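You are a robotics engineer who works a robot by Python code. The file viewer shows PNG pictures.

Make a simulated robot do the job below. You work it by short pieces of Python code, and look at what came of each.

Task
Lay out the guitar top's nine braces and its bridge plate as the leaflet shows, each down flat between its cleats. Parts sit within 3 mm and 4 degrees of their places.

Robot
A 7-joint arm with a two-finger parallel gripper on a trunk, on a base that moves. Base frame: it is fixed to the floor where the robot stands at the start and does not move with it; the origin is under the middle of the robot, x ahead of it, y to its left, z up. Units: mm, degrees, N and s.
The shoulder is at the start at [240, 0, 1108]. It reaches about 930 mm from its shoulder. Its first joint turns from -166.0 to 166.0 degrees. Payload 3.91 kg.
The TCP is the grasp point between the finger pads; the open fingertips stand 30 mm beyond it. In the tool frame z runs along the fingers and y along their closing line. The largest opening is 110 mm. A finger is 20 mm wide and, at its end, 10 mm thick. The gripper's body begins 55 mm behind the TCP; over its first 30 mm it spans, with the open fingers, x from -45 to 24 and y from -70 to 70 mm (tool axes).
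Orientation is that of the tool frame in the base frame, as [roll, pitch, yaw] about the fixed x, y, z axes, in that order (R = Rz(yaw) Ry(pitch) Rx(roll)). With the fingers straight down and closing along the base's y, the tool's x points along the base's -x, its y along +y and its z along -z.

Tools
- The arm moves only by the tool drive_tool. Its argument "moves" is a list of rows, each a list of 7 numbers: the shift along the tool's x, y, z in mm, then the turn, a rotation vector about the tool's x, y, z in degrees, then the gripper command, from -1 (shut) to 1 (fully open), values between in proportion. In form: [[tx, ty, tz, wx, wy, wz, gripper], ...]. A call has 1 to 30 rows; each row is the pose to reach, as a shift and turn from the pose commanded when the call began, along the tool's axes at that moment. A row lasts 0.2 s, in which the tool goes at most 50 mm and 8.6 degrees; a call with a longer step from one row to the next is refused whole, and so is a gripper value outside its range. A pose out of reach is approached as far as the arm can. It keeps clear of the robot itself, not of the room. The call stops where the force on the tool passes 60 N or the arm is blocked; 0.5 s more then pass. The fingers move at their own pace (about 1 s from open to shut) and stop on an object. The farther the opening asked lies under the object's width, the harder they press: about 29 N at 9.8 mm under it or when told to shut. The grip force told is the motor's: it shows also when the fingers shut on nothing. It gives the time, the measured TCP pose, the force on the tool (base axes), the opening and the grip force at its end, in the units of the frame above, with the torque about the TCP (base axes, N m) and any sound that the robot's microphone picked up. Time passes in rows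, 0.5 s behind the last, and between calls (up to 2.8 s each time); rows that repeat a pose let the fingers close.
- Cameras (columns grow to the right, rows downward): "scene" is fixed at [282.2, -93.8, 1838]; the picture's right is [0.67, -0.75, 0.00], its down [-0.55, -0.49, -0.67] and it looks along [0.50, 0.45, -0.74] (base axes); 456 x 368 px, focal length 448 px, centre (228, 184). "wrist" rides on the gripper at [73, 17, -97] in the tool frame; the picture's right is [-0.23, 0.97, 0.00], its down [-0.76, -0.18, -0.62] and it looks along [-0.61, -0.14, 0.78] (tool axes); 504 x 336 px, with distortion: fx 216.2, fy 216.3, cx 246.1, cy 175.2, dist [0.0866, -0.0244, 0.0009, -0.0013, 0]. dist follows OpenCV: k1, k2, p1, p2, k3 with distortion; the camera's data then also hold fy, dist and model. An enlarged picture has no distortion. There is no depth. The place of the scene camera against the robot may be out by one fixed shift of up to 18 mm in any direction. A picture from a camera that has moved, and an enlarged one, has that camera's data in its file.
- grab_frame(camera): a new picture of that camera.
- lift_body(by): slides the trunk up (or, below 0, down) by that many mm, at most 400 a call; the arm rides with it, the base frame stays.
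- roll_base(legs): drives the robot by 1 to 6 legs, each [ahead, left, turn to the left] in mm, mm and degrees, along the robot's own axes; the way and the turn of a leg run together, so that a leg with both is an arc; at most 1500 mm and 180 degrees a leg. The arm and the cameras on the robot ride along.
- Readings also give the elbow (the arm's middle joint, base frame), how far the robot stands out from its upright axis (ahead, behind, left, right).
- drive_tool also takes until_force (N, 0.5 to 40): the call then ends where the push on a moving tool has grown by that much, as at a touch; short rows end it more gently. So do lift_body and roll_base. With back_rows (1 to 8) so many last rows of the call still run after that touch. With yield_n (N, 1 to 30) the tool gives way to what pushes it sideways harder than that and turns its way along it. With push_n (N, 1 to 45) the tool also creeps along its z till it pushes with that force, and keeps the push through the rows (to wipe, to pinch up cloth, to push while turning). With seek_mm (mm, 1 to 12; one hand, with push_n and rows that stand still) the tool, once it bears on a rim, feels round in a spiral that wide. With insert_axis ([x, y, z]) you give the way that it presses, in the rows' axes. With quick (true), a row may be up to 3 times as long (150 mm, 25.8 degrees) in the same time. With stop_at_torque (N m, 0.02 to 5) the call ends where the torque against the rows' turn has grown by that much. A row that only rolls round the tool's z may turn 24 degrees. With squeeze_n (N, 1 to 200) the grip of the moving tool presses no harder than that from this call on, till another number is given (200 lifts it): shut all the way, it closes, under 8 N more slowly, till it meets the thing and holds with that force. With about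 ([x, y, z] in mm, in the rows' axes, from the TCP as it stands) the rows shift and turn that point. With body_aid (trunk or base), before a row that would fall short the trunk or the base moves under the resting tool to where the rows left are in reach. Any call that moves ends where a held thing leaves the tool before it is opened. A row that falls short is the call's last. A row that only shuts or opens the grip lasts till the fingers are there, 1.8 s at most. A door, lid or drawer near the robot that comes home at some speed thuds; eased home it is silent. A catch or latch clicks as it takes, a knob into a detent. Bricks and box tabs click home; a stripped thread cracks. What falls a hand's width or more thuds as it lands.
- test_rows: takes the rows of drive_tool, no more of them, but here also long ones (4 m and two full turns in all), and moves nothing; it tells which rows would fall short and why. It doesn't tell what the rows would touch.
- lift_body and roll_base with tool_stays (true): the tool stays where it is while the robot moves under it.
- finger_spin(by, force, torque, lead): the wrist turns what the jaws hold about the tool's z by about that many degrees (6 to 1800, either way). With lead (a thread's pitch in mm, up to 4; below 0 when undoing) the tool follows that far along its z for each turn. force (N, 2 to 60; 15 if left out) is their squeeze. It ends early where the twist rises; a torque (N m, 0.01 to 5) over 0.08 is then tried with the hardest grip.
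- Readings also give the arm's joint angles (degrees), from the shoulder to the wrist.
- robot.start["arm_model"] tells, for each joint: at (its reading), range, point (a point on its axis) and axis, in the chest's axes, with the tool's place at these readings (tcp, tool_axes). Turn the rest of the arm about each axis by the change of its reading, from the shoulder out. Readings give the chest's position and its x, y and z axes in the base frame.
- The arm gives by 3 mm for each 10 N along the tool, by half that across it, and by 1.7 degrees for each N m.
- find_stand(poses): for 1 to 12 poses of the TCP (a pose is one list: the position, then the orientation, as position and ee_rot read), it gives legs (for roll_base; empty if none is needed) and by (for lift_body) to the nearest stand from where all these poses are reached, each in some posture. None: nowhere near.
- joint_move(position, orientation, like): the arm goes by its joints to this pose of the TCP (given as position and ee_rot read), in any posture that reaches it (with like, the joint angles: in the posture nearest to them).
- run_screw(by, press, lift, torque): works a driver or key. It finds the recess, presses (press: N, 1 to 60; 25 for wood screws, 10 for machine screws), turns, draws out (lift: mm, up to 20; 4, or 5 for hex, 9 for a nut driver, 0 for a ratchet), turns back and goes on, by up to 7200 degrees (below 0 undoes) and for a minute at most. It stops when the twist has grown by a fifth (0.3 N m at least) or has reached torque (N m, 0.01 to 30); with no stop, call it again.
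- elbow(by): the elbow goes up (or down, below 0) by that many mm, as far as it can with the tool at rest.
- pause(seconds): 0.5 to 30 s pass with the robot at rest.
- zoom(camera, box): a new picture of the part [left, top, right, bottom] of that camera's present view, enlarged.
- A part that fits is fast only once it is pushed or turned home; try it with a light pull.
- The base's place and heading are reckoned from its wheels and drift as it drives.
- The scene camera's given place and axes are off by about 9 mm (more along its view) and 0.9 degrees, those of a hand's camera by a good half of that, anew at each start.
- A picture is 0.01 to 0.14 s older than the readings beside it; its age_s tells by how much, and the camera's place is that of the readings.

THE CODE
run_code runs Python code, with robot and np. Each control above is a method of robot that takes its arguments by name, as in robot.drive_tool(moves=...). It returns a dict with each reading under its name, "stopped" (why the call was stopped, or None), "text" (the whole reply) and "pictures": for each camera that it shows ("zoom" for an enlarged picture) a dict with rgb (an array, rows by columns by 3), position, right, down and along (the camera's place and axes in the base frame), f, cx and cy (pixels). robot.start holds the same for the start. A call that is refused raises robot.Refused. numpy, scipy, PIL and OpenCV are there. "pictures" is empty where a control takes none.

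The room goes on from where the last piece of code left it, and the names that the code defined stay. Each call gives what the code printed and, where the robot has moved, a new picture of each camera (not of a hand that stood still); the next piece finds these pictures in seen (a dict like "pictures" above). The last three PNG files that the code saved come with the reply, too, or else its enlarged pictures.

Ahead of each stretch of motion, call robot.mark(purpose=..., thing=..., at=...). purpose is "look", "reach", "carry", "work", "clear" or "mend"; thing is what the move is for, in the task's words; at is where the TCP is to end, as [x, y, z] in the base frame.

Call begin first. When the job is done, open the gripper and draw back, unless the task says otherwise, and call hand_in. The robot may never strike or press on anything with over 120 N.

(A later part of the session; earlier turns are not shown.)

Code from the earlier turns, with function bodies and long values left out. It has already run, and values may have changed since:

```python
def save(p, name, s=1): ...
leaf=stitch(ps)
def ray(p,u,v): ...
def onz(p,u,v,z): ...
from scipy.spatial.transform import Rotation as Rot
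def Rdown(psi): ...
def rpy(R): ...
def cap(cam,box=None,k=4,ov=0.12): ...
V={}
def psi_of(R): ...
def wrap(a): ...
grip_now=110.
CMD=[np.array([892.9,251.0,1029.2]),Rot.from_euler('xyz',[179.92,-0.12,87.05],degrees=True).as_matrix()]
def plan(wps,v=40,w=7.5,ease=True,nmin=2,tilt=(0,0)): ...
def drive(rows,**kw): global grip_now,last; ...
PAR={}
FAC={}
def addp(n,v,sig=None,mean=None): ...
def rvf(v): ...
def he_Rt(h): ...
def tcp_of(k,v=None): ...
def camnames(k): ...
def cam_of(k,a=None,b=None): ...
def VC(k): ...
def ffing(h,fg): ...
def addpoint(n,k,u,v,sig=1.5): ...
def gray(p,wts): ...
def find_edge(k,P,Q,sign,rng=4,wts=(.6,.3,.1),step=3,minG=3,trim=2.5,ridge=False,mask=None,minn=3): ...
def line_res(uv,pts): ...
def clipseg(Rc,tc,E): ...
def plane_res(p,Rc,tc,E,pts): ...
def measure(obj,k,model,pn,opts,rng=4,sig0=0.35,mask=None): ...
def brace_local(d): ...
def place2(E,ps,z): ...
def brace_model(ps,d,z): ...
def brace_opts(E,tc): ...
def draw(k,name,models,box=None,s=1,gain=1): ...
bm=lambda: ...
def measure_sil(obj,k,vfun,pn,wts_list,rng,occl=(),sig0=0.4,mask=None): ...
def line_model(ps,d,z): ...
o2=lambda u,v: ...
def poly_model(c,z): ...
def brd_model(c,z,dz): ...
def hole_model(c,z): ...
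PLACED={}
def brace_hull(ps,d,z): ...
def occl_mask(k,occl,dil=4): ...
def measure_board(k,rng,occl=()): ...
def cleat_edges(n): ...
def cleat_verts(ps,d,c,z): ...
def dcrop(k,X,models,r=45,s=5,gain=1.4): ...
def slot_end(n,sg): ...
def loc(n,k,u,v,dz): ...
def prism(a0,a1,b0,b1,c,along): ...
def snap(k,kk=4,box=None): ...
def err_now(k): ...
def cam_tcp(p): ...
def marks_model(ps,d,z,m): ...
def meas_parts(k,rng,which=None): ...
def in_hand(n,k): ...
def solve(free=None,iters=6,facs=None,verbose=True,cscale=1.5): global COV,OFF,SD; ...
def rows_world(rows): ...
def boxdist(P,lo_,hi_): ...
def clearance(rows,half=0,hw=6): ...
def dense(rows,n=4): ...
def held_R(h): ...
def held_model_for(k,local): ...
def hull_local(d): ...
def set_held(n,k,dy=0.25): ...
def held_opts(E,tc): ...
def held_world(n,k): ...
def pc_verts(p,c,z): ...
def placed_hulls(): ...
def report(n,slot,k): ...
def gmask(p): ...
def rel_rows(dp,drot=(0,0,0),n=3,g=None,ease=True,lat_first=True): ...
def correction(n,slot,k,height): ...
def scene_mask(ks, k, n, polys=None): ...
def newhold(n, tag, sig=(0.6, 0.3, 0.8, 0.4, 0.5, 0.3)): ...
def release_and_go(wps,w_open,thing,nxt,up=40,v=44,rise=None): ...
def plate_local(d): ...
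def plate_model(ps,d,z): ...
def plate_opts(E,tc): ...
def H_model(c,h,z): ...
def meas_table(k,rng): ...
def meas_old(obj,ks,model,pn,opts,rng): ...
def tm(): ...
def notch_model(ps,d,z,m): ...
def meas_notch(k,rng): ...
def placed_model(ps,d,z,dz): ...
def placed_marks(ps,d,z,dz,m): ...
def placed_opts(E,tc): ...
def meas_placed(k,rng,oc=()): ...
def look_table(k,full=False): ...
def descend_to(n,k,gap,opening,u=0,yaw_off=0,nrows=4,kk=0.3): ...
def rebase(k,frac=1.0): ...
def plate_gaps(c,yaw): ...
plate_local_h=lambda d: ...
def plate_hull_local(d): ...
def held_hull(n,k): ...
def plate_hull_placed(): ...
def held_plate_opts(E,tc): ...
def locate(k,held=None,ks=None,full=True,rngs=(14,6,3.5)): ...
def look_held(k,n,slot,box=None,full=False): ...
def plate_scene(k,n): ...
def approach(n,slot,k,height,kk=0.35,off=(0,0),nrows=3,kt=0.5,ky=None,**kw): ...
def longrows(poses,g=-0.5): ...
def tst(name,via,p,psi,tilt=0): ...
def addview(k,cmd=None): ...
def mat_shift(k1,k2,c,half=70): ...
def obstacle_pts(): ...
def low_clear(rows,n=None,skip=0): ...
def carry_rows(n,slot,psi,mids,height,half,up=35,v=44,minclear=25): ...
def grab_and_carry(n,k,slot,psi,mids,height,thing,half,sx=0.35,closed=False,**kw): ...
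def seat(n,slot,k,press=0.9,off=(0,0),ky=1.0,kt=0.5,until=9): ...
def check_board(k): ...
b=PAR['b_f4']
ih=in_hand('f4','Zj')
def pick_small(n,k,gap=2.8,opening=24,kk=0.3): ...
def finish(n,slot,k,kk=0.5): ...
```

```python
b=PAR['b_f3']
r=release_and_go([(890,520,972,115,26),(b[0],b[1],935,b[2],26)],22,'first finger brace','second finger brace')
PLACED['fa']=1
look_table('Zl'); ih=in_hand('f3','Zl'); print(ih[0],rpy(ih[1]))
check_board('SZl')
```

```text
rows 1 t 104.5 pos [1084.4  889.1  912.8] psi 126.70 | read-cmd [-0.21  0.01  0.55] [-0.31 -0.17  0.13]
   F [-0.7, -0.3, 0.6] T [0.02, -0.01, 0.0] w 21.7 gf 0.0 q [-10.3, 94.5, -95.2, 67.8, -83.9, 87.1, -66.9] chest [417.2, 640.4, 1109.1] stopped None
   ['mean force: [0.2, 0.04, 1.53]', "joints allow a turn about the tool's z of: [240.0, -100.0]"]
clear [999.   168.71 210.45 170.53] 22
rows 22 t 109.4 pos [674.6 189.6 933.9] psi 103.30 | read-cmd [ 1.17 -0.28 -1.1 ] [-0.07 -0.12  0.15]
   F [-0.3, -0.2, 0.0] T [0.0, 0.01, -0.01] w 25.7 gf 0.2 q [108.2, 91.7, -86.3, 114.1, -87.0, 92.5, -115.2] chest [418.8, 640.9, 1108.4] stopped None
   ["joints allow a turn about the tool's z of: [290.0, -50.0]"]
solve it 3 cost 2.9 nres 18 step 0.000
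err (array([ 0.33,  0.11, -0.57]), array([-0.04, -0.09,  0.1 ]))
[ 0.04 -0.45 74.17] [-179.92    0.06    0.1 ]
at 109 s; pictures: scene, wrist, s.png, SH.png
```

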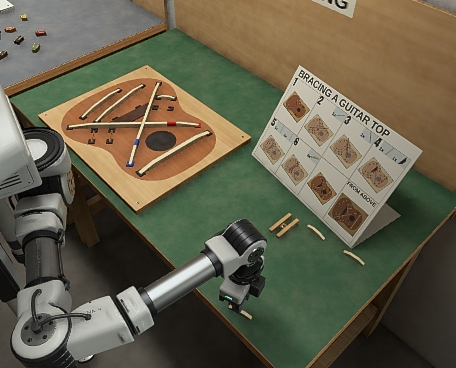

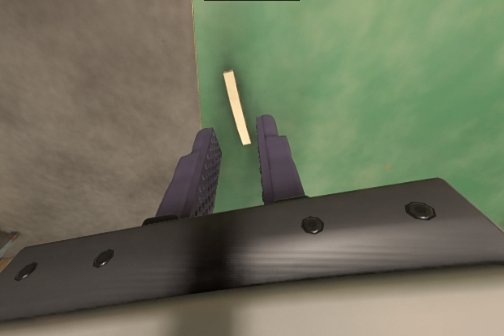

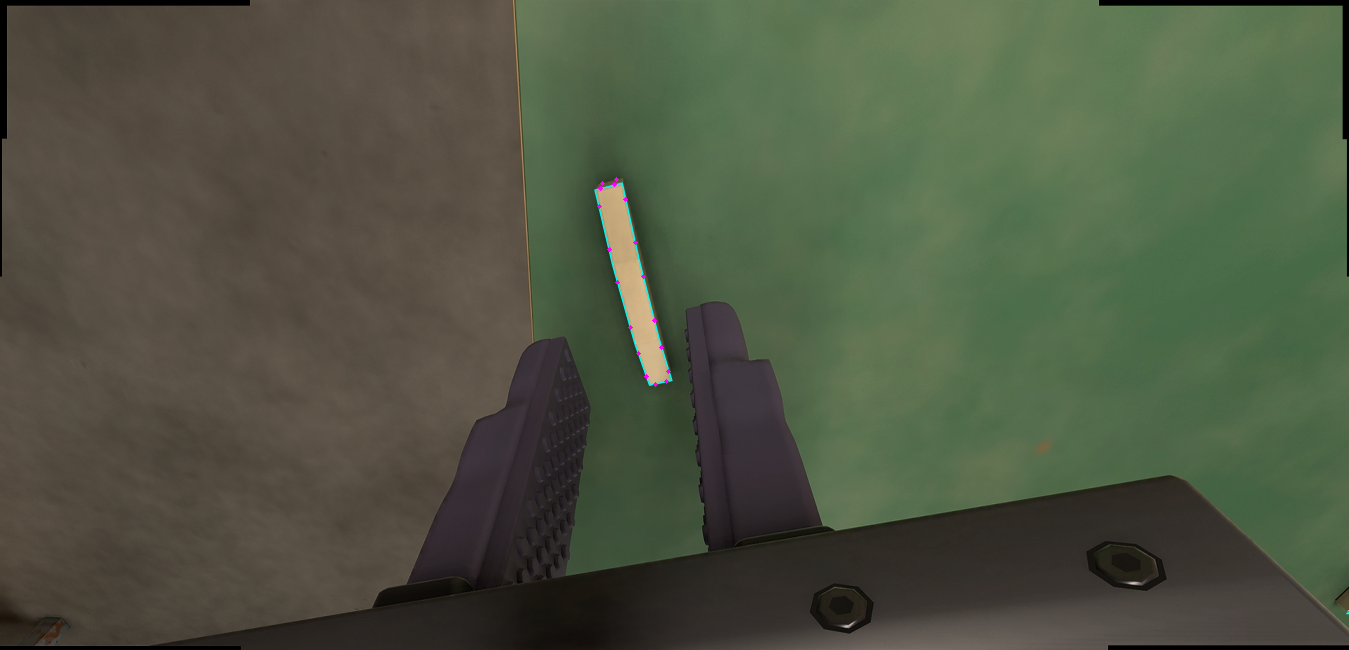

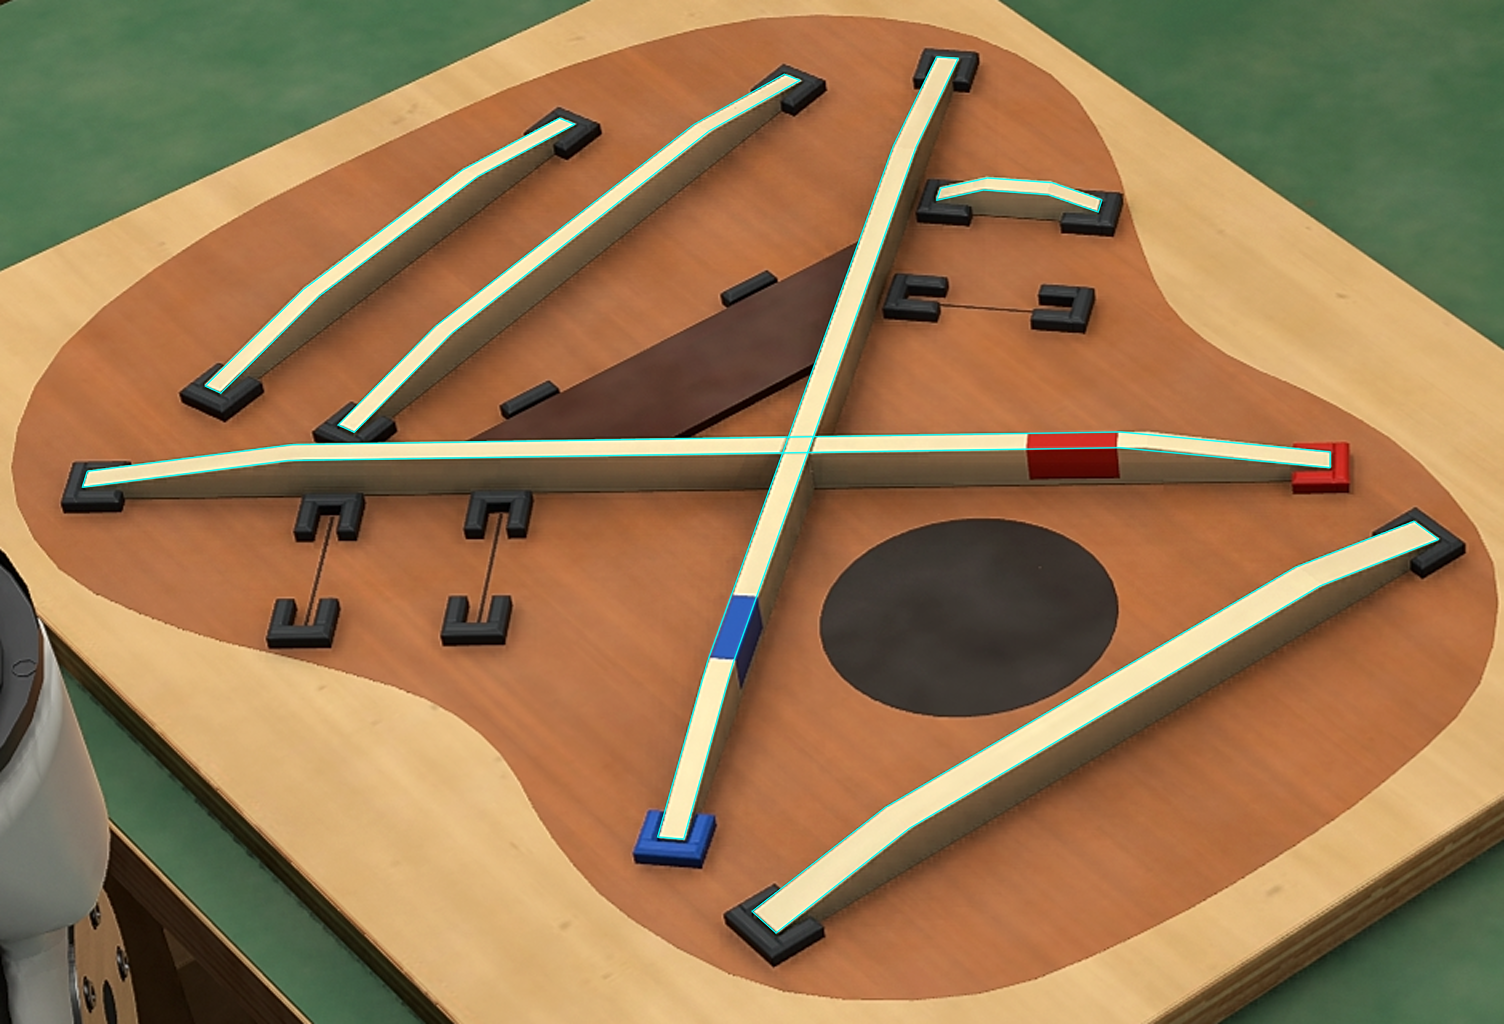

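```python
r=pick_small('f3','Zl')
r=grab_and_carry('f3',None,'fb',126.6,[(800,400,962,110),(950,690,968,120)],13,'second finger brace',30,closed=True)
look_held('Zm','f3','fb');
```

```text
shift [ -0.1   -0.03 -41.37] [ 0.02  0.04 -0.03]
rows 5 t 111.3 pos [674.  188.6 892.4] psi 103.30 | read-cmd [ 0.67 -1.24 -1.23] [-0.07 -0.26  0.18]
   F [0.2, -0.5, 0.1] T [0.01, 0.01, 0.04] w 5.9 gf 29.2 q [108.3, 88.3, -90.5, 114.2, -91.8, 90.0, -115.3] chest [418.7, 639.6, 1108.7] stopped None
   ["joints allow a turn about the tool's z of: [290.0, -50.0]"]
clear [192.26 189.82 229.87 192.66] [12.7   7.37] 21
rows 21 t 115.9 pos [1043.2  857.1  925.6] psi 126.60 | read-cmd [ 2.79  0.67 -0.07] [ 0.2  -0.1  -0.03]
   F [-0.2, 1.0, 0.8] T [-0.01, 0.0, -0.02] w 5.9 gf 29.0 q [-1.2, 96.3, -93.7, 83.4, -83.2, 86.9, -60.3] chest [417.9, 639.0, 1107.6] stopped None
   ["joints allow a turn about the tool's z of: [240.0, -110.0]"]
solve it 4 cost 389.6 nres 370 step 0.006
err (array([1.97, 0.86, 0.39]), array([ 0.17, -0.06, -0.01])) h [ 0.54 -0.02 33.15 -0.04 -0.07  0.05]
centre (along, across, up) [ 0.11 -2.15 13.04] rpy [-0.19 -0.17  0.04] ends [ 0.11 -2.13 13.13] [ 0.11 -2.17 12.95]
at 116 s; pictures: scene, wrist, dE.png, dS.png
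```

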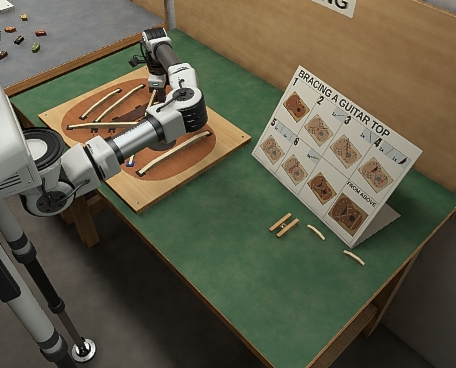

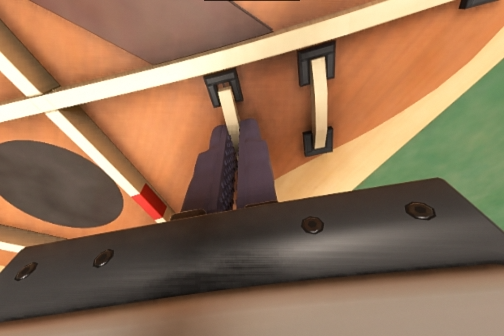

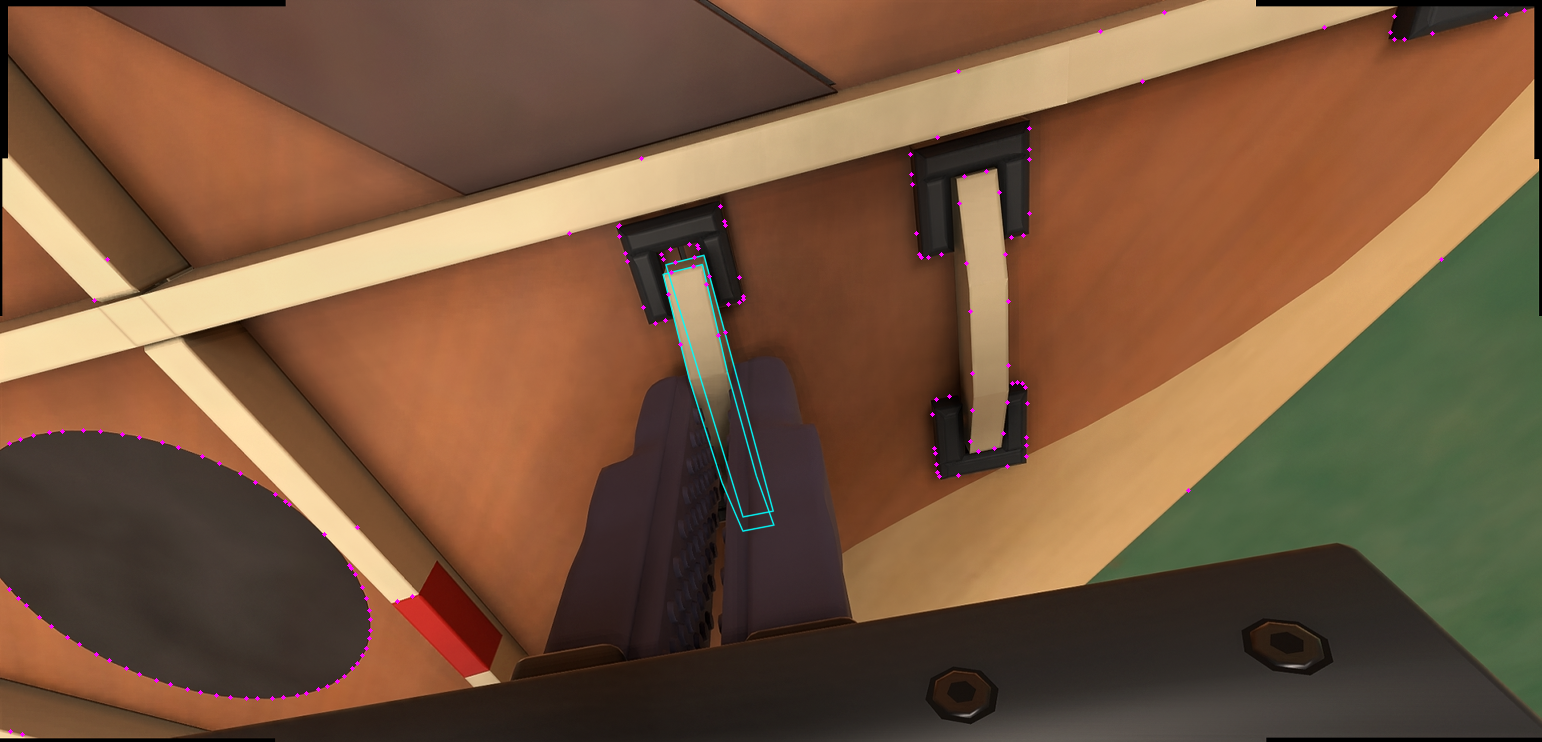

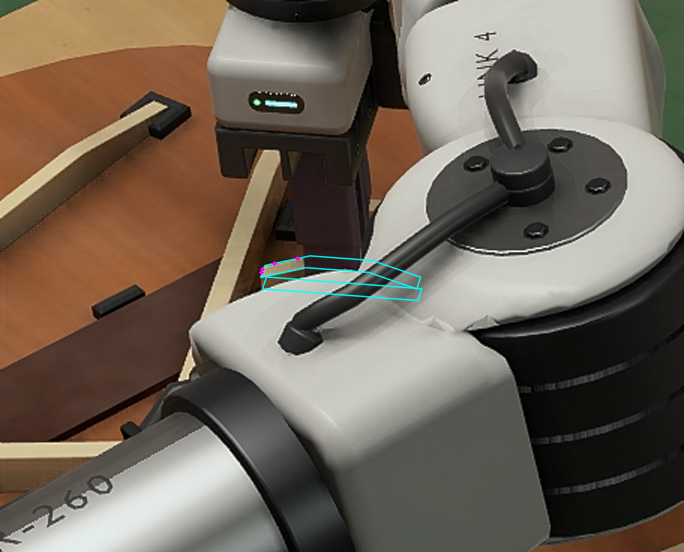

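```python
finish('f3','fb','Zm',kk=0.45)
```

```text
centre (along, across, up) [ 0.11 -2.15 13.04] rpy [-0.19 -0.17  0.04] ends [ 0.11 -2.13 13.13] [ 0.11 -2.17 12.95]
step [-0.55 -0.76 -5.24] [-0.12  0.02 -0.04]
rows 2 t 116.6 pos [1041.3  856.4  920.2] psi 126.70 | read-cmd [ 1.44  0.72 -0.23] [ 0.26 -0.04  0.12]
   F [0.6, -0.1, 1.2] T [0.0, 0.0, -0.01] w 5.9 gf 29.1 q [-0.9, 96.0, -94.0, 84.0, -83.6, 86.4, -60.0] chest [417.9, 639.0, 1107.6] stopped None
   ["joints allow a turn about the tool's z of: [230.0, -110.0]"]
solve it 4 cost 434.8 nres 388 step 0.005
err (array([0.71, 0.79, 0.89]), array([ 0.34, -0.08,  0.08])) h [ 0.6   0.01 33.   -0.07 -0.18  0.05]
centre (along, across, up) [ 0.61 -0.26  8.46] rpy [-0.24 -0.32  0.08] ends [ 0.61 -0.22  8.62] [ 0.61 -0.3   8.3 ]
centre (along, across, up) [ 0.61 -0.26  8.46] rpy [-0.24 -0.32  0.08] ends [ 0.61 -0.22  8.62] [ 0.61 -0.3   8.3 ]
step [ 0.35 -0.36 -9.46] [-0.2   0.   -0.06]
rows 6 t 118.0 pos [1041.9  854.4  913.3] psi 126.60 | read-cmd [ 1.69 -0.91  2.32] [-0.09  0.04  0.08]
   F [-0.1, -0.9, 4.5] T [0.07, 0.04, 0.02] w 5.9 gf 28.7 q [-1.2, 95.6, -94.7, 83.8, -84.1, 86.2, -60.0] chest [417.6, 638.9, 1107.7] stopped None
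   ["joints allow a turn about the tool's z of: [230.0, -110.0]"]
solve it 4 cost 474.6 nres 386 step 0.004
err (array([0.5 , 0.43, 2.52]), array([ 0.  , -0.01,  0.12])) h [ 0.46 -0.04 33.22 -0.06 -0.05  0.04]
centre (along, across, up) [-0.42  0.33  0.4 ] rpy [0.14 0.21 0.06] ends [-0.42  0.36  0.3 ] [-0.42  0.3   0.51]
at 118 s; pictures: scene, wrist, dE.png, dS.png
```

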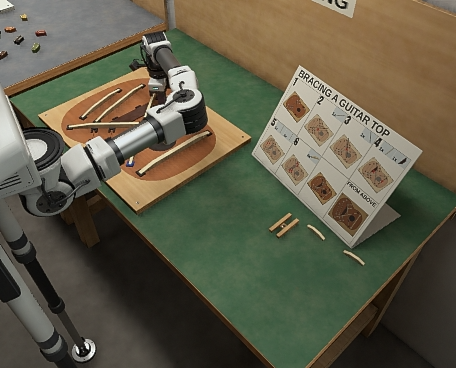

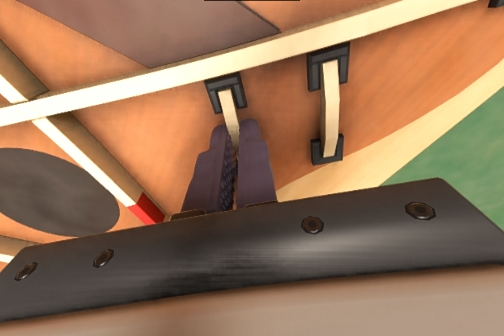

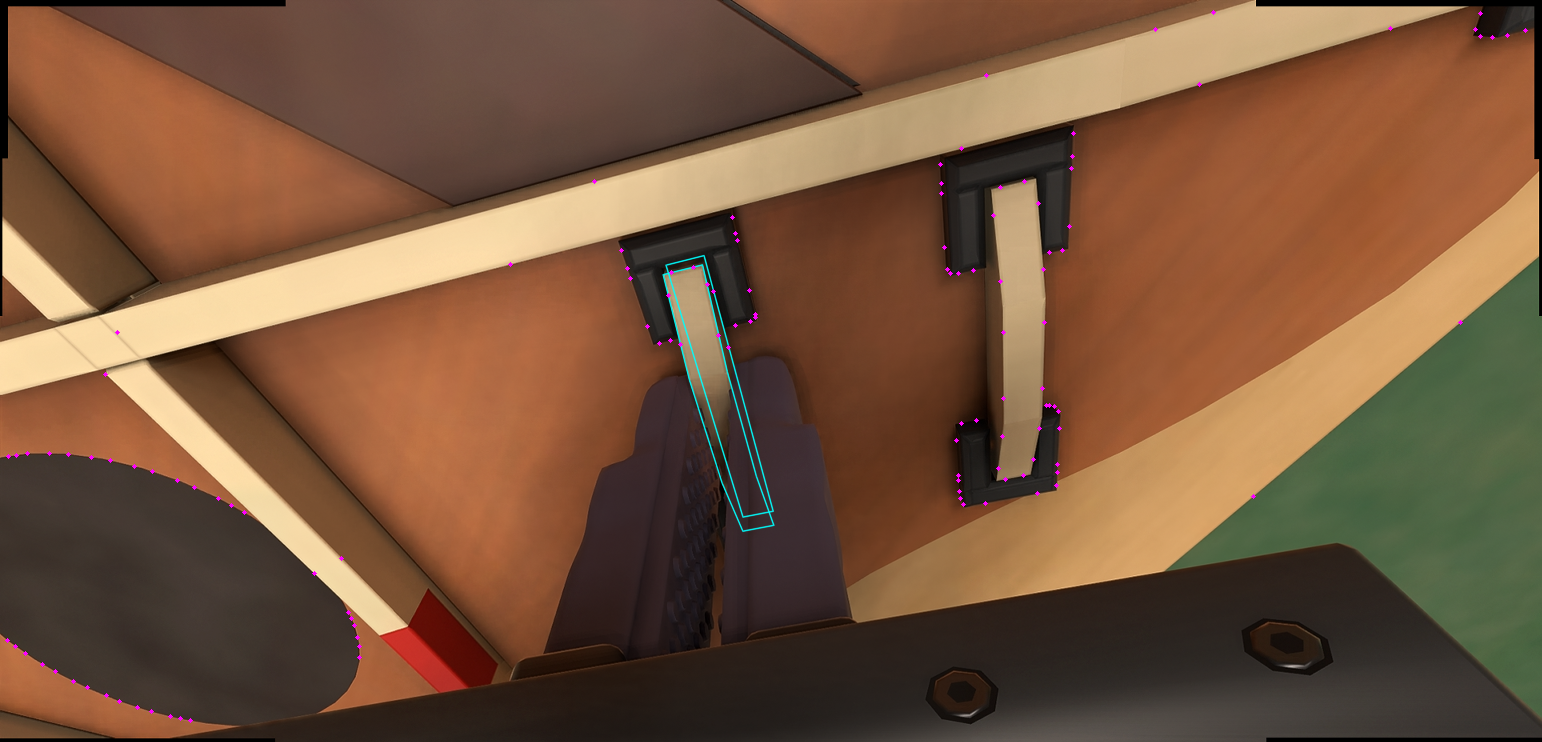

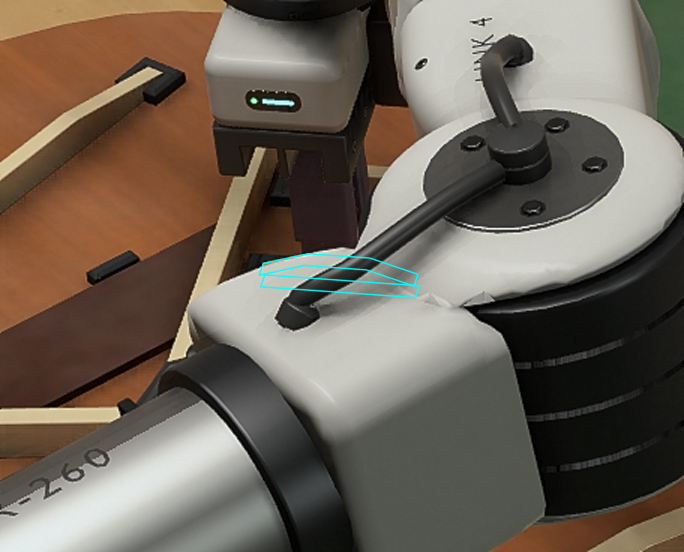

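```python
lc=VC('parts'); lf=dict(leaf); lf.update({k:lc[k] for k in('position','right','down','along')})
LBL=onz(lf,21,567,PAR['zt'][0]+2); LBR=onz(lf,620,1131,PAR['zt'][0]+2); e_=(LBR-LBL)/np.linalg.norm(LBR-LBL); LT=[]
for uv,B in (((308,31),LBL),((1049,547),LBR)):
    o,d=ray(lf,*uv); LT.append(o+d*((B-o)@e_)/(d@e_))
print(LBL,LBR,LT,'corner seen by wrist',onz(VC('D'),172,46,PAR['zt'][0]+2))
a_,b_=np.meshgrid(np.linspace(0,1,220),np.linspace(0,1,160)); a_=a_.ravel()[:,None]; b_=b_.ravel()[:,None]
LEAF=(LBL*(1-a_)+LBR*a_)*(1-b_)+(LT[0]*(1-a_)+LT[1]*a_)*b_
def hand_clear(t,R):
    P=(LEAF-t)@R
    return np.array([boxdist(P,np.array([-45,-70,-125]),np.array([24,70,-55])),boxdist(P,np.array([0,-10,-150]),np.array([100,50,-75])),boxdist(P,np.array([-12,-24,-55]),np.array([12,24,30])),boxdist(P,np.array([-12,-31,-55]),np.array([12,31,8]))])
for n in ('f1','f2n'):
    b=PAR['b_'+n]
    for tl_ in (0,6,10,14):
        R=Rdown(b[2])@rvf(np.array([-tl_,0,0.])); tip=np.array([b[0],b[1],PAR['zt'][0]+3]); t=tip-30*R[:,2]
        print(n,tl_,'body leans to',-R[:2,2],hand_clear(t,R))
S2=cap('scene',box=[290,200,400,290],k=6); V['S2']=S2; im=draw('S2',None,tm()+[np.array([[LBL,LBR],[LBR,LT[1]]])],s=1.6,gain=1.3); save(im,'s.png')
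```

```text
[1089.1   509.59  862.26] [999.04  97.75 862.26] [array([1235.8 ,  477.51, 1123.25]), array([1144.5 ,   65.94, 1123.73])] corner seen by wrist [997.41 100.73 862.26]
f1 0 body leans to [-0. -0.] [14.74 44.84 16.25 19.4 ]
f1 6 body leans to [-0.1   0.01] [26.17 56.89 16.72 23.09]
f1 10 body leans to [-0.17  0.02] [33.84 64.8  17.37 25.63]
f1 14 body leans to [-0.24  0.03] [41.5  72.58 18.24 28.22]
f2n 0 body leans to [-0. -0.] [ 0.   26.02  8.72  7.24]
f2n 6 body leans to [-0.1 -0. ] [10.29 38.11  8.84  9.02]
f2n 10 body leans to [-0.17 -0.  ] [17.95 46.06  8.88 10.78]
f2n 14 body leans to [-0.24 -0.  ] [25.63 53.88  8.9  12.89]
at 118 s; pictures: s.png
```

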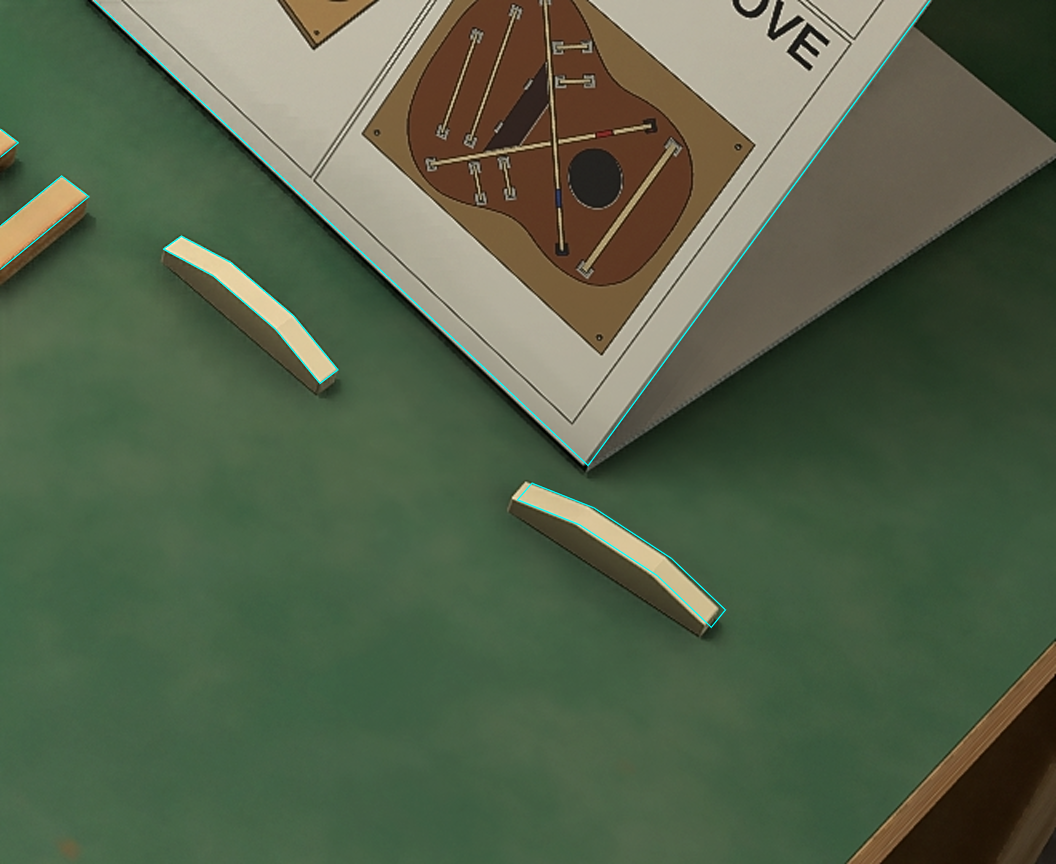

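```python
def clearance(rows,half=0,hw=6):
    out=[]
    for t,R in rows_world(rows):
        P=(LEAF[::3]-t)@R
        out.append([boxdist(P,np.array([-half,-hw,15]),np.array([half,hw,34])) if half else 999,boxdist(P,np.array([-45,-70,-125]),np.array([24,70,-55])),boxdist(P,np.array([0,-10,-150]),np.array([100,50,-75])),boxdist(P,np.array([-12,-24,-55]),np.array([12,24,30])),boxdist(P,np.array([-12,-31,-55]),np.array([12,31,8]))])
    return np.array(out).min(0)
FAC.pop(('f2n','D'),None)
for rng in (6,3): meas_parts('S2',rng,['f2n','f1']); solve(free=['b_f2n'],verbose=False)
print(PAR['b_f2n'])
CMD[0]+=[0.4,0.4,0.3]
b=PAR['b_f1']
r=release_and_go([(975,520,975,104,24),(b[0],b[1],935,b[2],24)],22,'second finger brace','third finger brace')
PLACED['fb']=1
look_table('Zn'); ih=in_hand('f1','Zn'); print(ih[0],rpy(ih[1]))
```

```text
[977.54  77.45  90.57]
rows 1 t 119.2 pos [1041.9  854.4  913.4] psi 126.60 | read-cmd [ 1.29 -1.31  2.12] [-0.11 -0.1   0.08]
   F [0.1, -0.3, -0.4] T [0.0, -0.01, 0.01] w 22.0 gf 0.1 q [-1.3, 95.7, -94.8, 83.8, -84.0, 86.3, -59.9] chest [417.9, 639.1, 1107.5] stopped None
   ['mean force: [-0.42, -0.09, 0.32]', "joints allow a turn about the tool's z of: [230.0, -110.0]"]
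clear [999.    35.41  65.56  35.28  40.13] 19
rows 19 t 123.5 pos [976.8 191.9 934.4] psi 81.90 | read-cmd [-1.05 -0.8  -0.6 ] [0.01 0.1  0.09]
   F [0.8, 0.7, 0.1] T [-0.01, 0.0, 0.01] w 22.9 gf 0.1 q [59.9, 95.8, -92.9, 71.6, -83.6, 89.1, -88.4] chest [417.9, 639.1, 1107.5] stopped None
   ["joints allow a turn about the tool's z of: [260.0, -80.0]"]
solve it 4 cost 13.4 nres 32 step 0.001
err (array([-1.34, -0.37, -0.06]), array([-0.02,  0.05,  0.14]))
[ 0.58  1.33 74.68] [179.95   0.03   0.14]
at 123 s; pictures: scene, wrist, s.png
```

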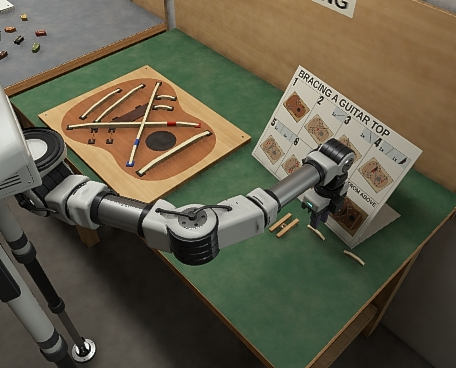

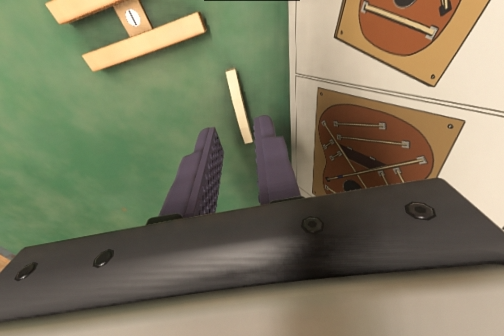

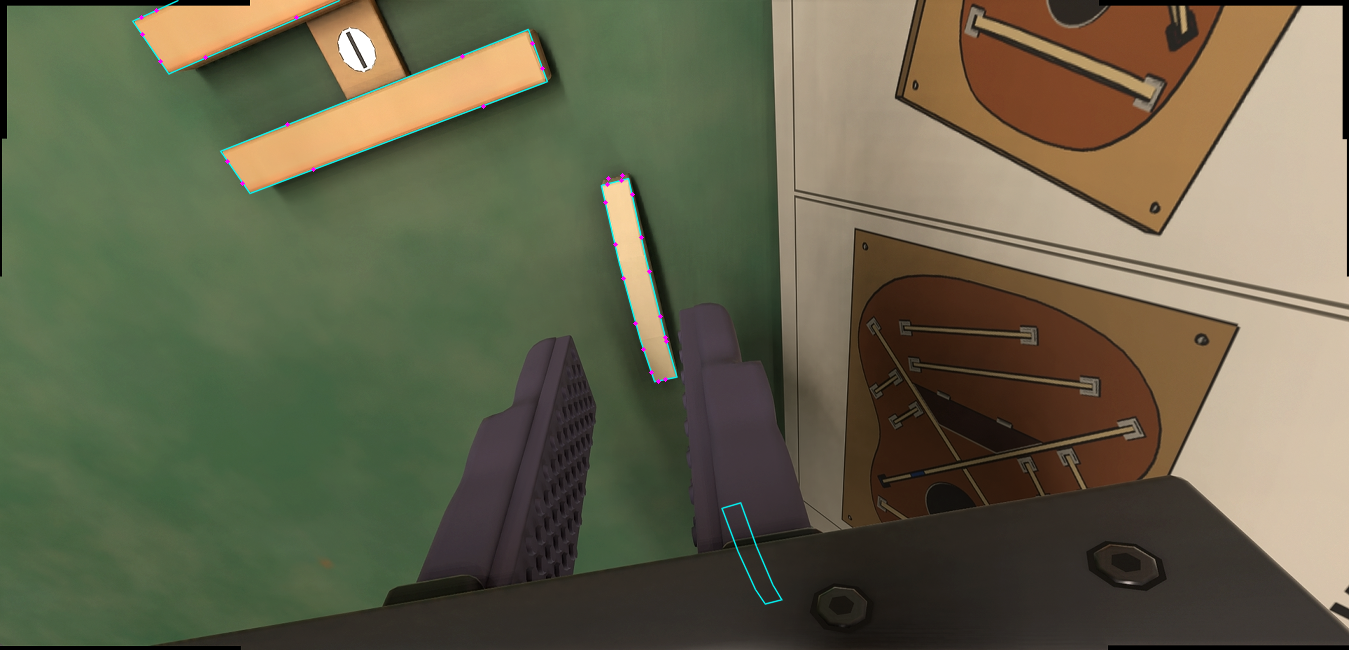

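```python
r=pick_small('f1','Zn',opening=22.9)
r=grab_and_carry('f1',None,'fd',44.6,[(935,370,965,73),(850,720,968,54)],13,'third finger brace',30,closed=True,minclear=12)
look_held('Zo','f1','fd');
```

```text
shift [  0.4    0.11 -41.88] [ 0.01 -0.03 -0.04]
rows 5 t 125.3 pos [979.4 193.2 893.8] psi 81.90 | read-cmd [1.15 0.39 0.68] [-0.09  0.14  0.13]
   F [-0.2, -0.3, 0.6] T [-0.01, -0.04, -0.01] w 6.0 gf 29.3 q [59.5, 92.7, -95.2, 71.5, -85.8, 85.9, -88.2] chest [417.9, 639.1, 1107.6] stopped None
   ["joints allow a turn about the tool's z of: [260.0, -80.0]"]
clear [32.5  14.55 44.48 15.99 19.02] [12.7   7.37] 21
rows 21 t 130.0 pos [799.  909.8 924.2] psi 45.10 | read-cmd [ 1.14 -1.29 -1.47] [-0.14  0.    0.41]
   F [0.9, 0.8, 0.7] T [-0.01, -0.02, 0.0] w 6.0 gf 29.2 q [-4.1, 105.6, -95.5, 121.1, -79.1, 77.4, 60.2] chest [417.9, 639.1, 1107.2] stopped None
   ["joints allow a turn about the tool's z of: [110.0, -230.0]"]
solve it 4 cost 588.5 nres 424 step 0.006
err (array([ 1.09, -0.2 , -1.23]), array([0.05, 0.17, 0.4 ])) h [-0.01 -0.03 33.42 -0.07 -0.03  0.02]
centre (along, across, up) [ 0.57 -0.8  11.15] rpy [0.08 0.06 0.41] ends [ 0.57 -0.59 11.13] [ 0.58 -1.01 11.18]
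at 130 s; pictures: scene, wrist, dE.png, dS.png
```

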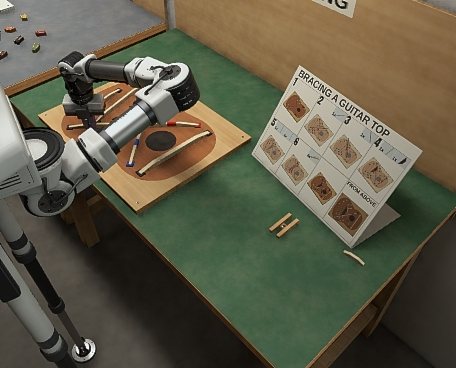

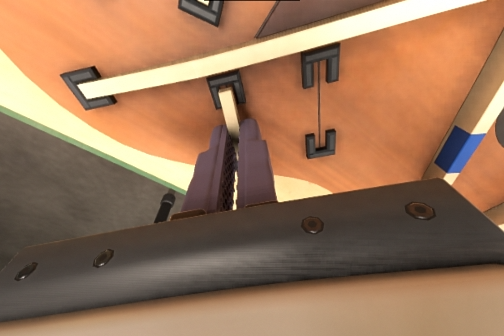

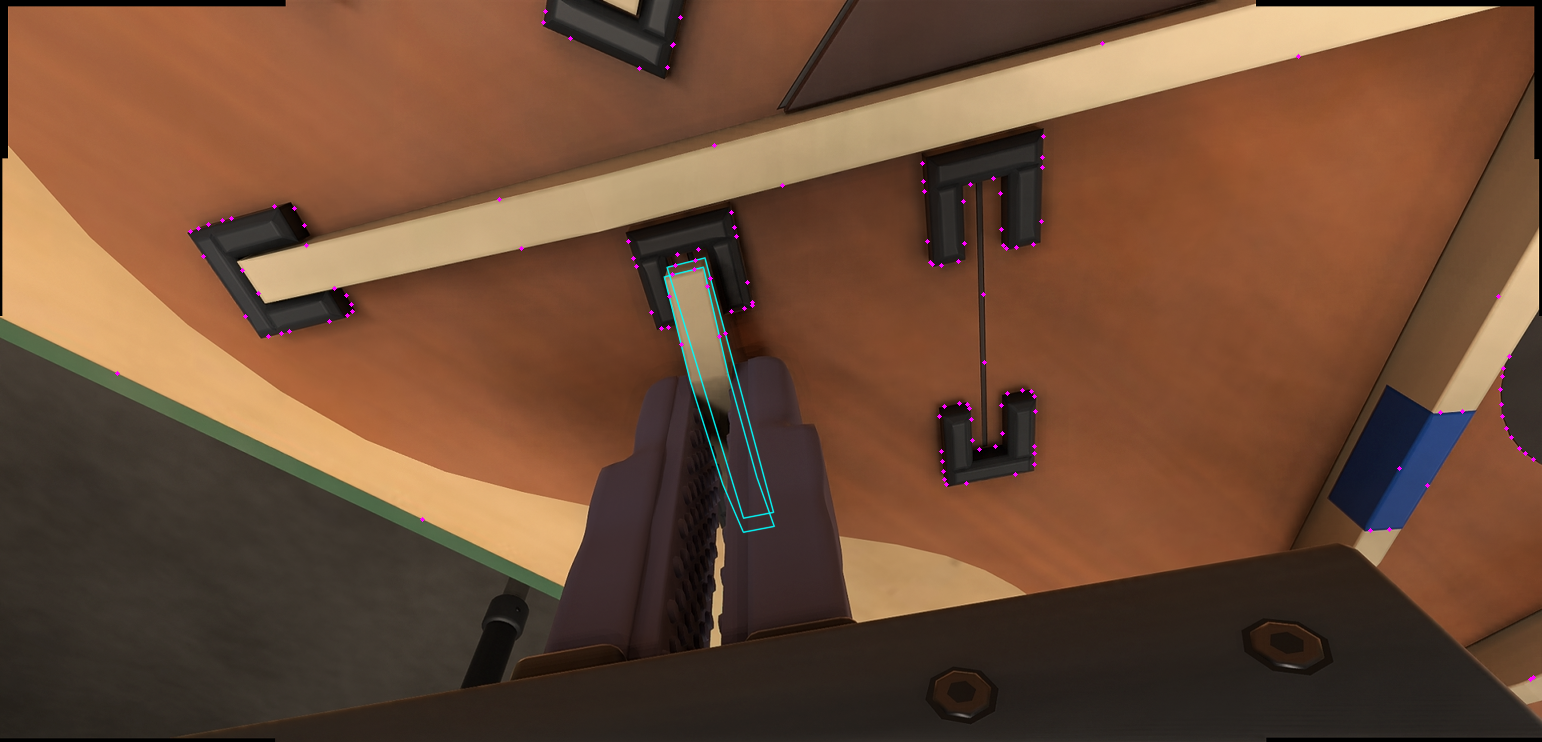

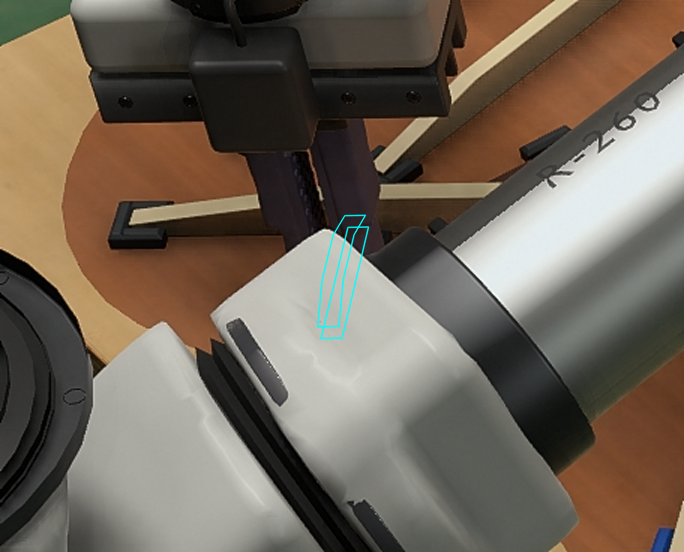

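```python
finish('f1','fd','Zo',kk=0.4)
```

```text
centre (along, across, up) [ 0.57 -0.8  11.15] rpy [0.08 0.06 0.41] ends [ 0.57 -0.59 11.13] [ 0.58 -1.01 11.18]
step [-0.37  0.05 -3.35] [-0.01 -0.05 -0.18]
rows 2 t 130.6 pos [798.7 910.4 920.8] psi 44.60 | read-cmd [ 1.21 -0.74 -1.52] [0.01 0.19 0.09]
   F [-0.1, -0.1, 0.1] T [0.02, -0.01, 0.01] w 6.0 gf 29.0 q [-4.2, 105.5, -95.9, 121.3, -79.5, 77.1, 61.0] chest [417.9, 639.1, 1107.2] stopped None
   ["joints allow a turn about the tool's z of: [110.0, -230.0]"]
solve it 4 cost 637.7 nres 452 step 0.007
err (array([ 0.14, -0.65, -1.49]), array([0.08, 0.2 , 0.09])) h [-0.08 -0.05 33.65 -0.13 -0.06  0.03]
centre (along, across, up) [-0.7  -0.12  7.3 ] rpy [ 0.02  0.   -0.06] ends [-0.7  -0.15  7.3 ] [-0.7  -0.09  7.3 ]
centre (along, across, up) [-0.7  -0.12  7.3 ] rpy [ 0.02  0.   -0.06] ends [-0.7  -0.15  7.3 ] [-0.7  -0.09  7.3 ]
step [ 0.6   0.64 -8.3 ] [-0.01 -0.01  0.05]
rows 6 t 132.0 pos [799.5 910.1 914.1] psi 44.60 | read-cmd [ 1.41 -1.68  0.09] [0.02 0.06 0.04]
   F [0.2, 0.7, 0.3] T [0.01, 0.0, 0.01] w 6.0 gf 29.6 q [-4.5, 105.0, -96.8, 121.2, -80.4, 76.6, 61.2] chest [417.8, 639.0, 1107.2] stopped None
   ["joints allow a turn about the tool's z of: [110.0, -230.0]"]
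solve it 4 cost 677.7 nres 450 step 0.008
err (array([ 0.08, -0.49, -0.38]), array([0.1 , 0.23, 0.03])) h [-0.14 -0.09 33.81 -0.11  0.03  0.05]
centre (along, across, up) [ 0.17  0.12 -0.05] rpy [ 0.07  0.1  -0.06] ends [ 0.17  0.09 -0.1 ] [0.17 0.15 0.  ]
at 132 s; pictures: scene, wrist, dE.png, dS.png
```

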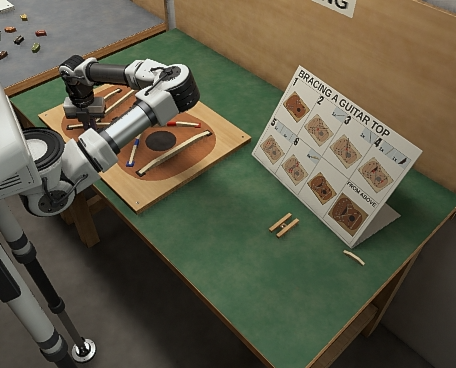

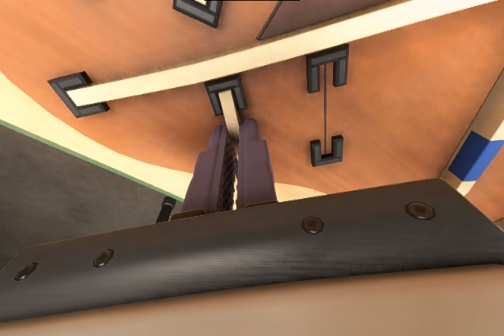

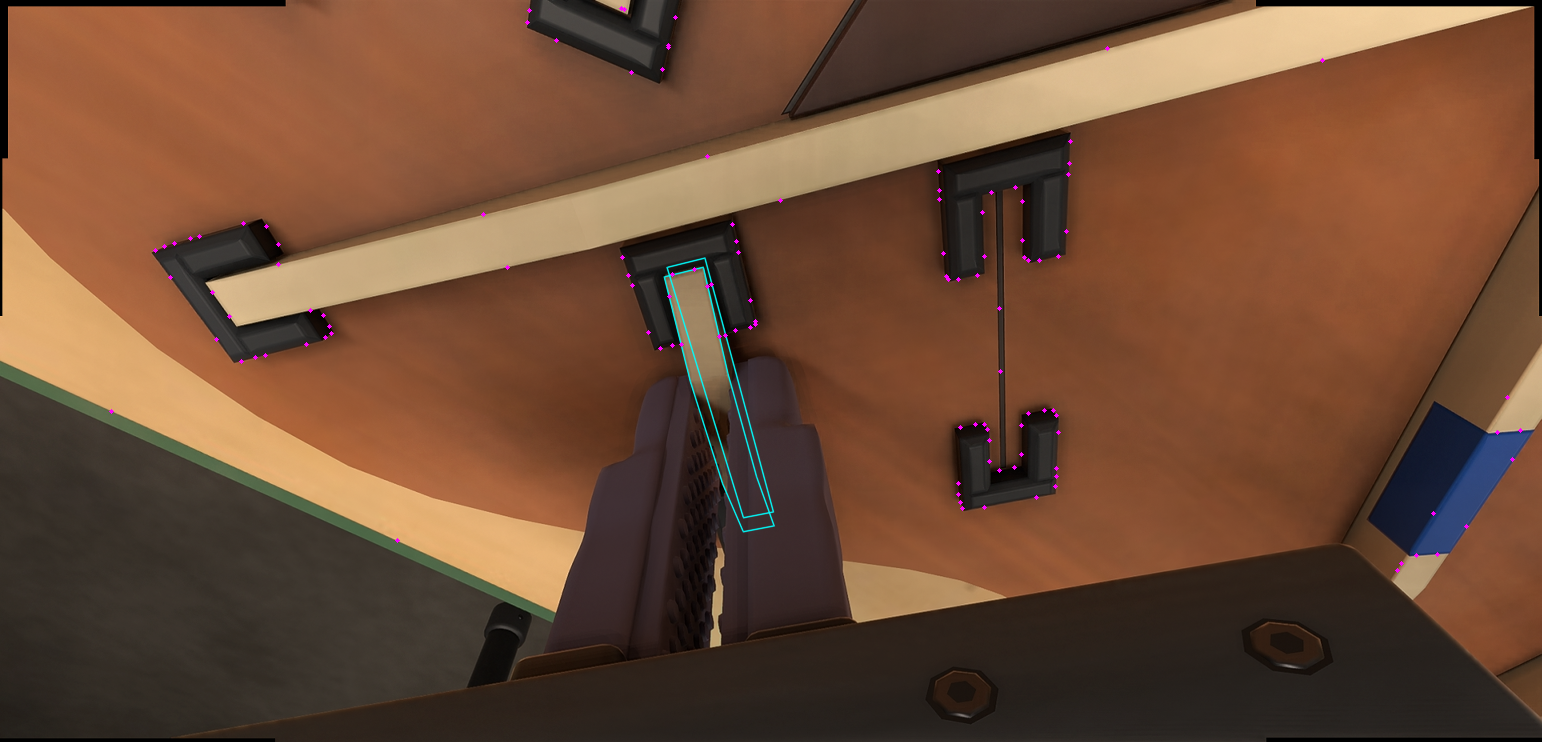

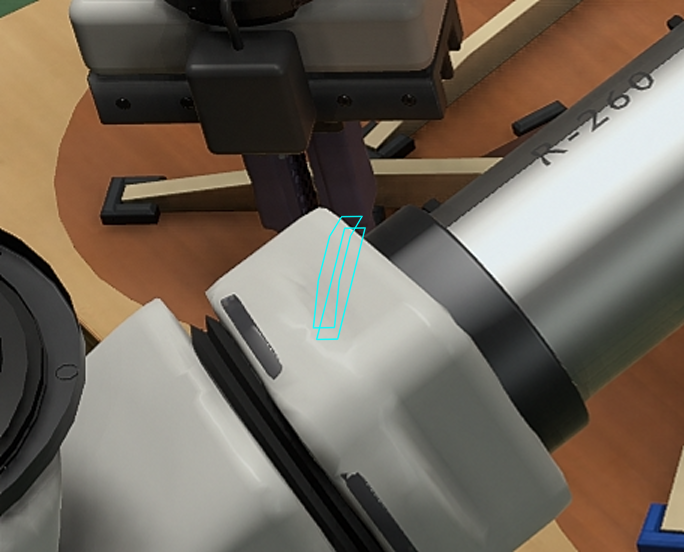

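```python
b=PAR['b_f2n']; TL=7.0
Rg=Rdown(b[2])@rvf(np.array([-TL,0,0.])); tipg=np.array([b[0]+0.4,b[1],PAR['zt'][0]+4.2]); tg=tipg-30*Rg[:,2]; print(tg,hand_clear(tg,Rg))
x,y,z=CMD[0]; ps=psi_of(CMD[1])
tilt=Rot.from_matrix(Rg@Rdown(b[2]).T).as_rotvec(degrees=True); print(tilt)
grip_keep=grip_now; grip_now=21.
rows=plan([(x,y,z+45,ps,21),(880,520,972,66,21),(tg[0],tg[1],tg[2]+40,b[2],21)],v=44,tilt=tilt[:2]); grip_now=grip_keep
c=clearance(dense(rows)); print(c,len(rows),low_clear(dense(rows))); assert c.min()>12
down=longrows([(tg,Rg)],g=21/55-1)
t=robot.test_rows(moves=rows+down)['text']; print(t); assert t.startswith('every')
robot.mark(purpose='clear', thing='third finger brace', at=[float(x),float(y),float(z+45)])
drive([[0,0,0,0,0,0,21/55-1]]); PLACED['fd']=1
robot.mark(purpose='reach', thing='fourth finger brace', at=[float(a) for a in tg])
r=drive(rows)
look_table('Zp'); ih=in_hand('f2n','Zp'); print(ih[0],rpy(ih[1]))
check_board('SZp')
```

```text
[974.28  77.41 894.24] [13.09 41.03  7.37  9.07]
[ 0.07 -7.    0.  ]
[999.    32.52  60.44  20.08  27.01] 23 [5.73]
every row is in reach
rows 1 t 132.8 pos [799.5 910.1 914.1] psi 44.60 | read-cmd [ 1.41 -1.68  0.09] [0.02 0.06 0.04]
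   F [0.7, -0.3, 0.1] T [0.02, 0.02, 0.0] w 21.0 gf 0.0 q [-4.5, 105.0, -96.8, 121.2, -80.4, 76.6, 61.2] chest [417.9, 639.1, 1107.2] stopped None
   ['mean force: [-0.06, 0.1, 0.15]', "joints allow a turn about the tool's z of: [110.0, -230.0]"]
rows 23 t 137.9 pos [974.8  75.3 933.4] psi 90.70 | read-cmd [ 0.52 -2.11 -0.84] [ 0.1  -0.1   0.13]
   F [0.0, -0.4, -0.4] T [0.01, -0.01, -0.01] w 21.0 gf 0.0 q [55.7, 91.5, -87.6, 45.7, -87.1, 86.6, -118.7] chest [417.3, 640.2, 1107.6] stopped None
   ["joints allow a turn about the tool's z of: [290.0, -50.0]"]
solve it 2 cost 2.5 nres 16 step 0.003
err (array([ 0.36, -1.08, -0.45]), array([ 0.16, -0.17,  0.2 ]))
[ 0.88 -6.28 73.32] [-172.83   -0.18    0.18]
at 138 s; pictures: scene, wrist, s.png, SH.png
```

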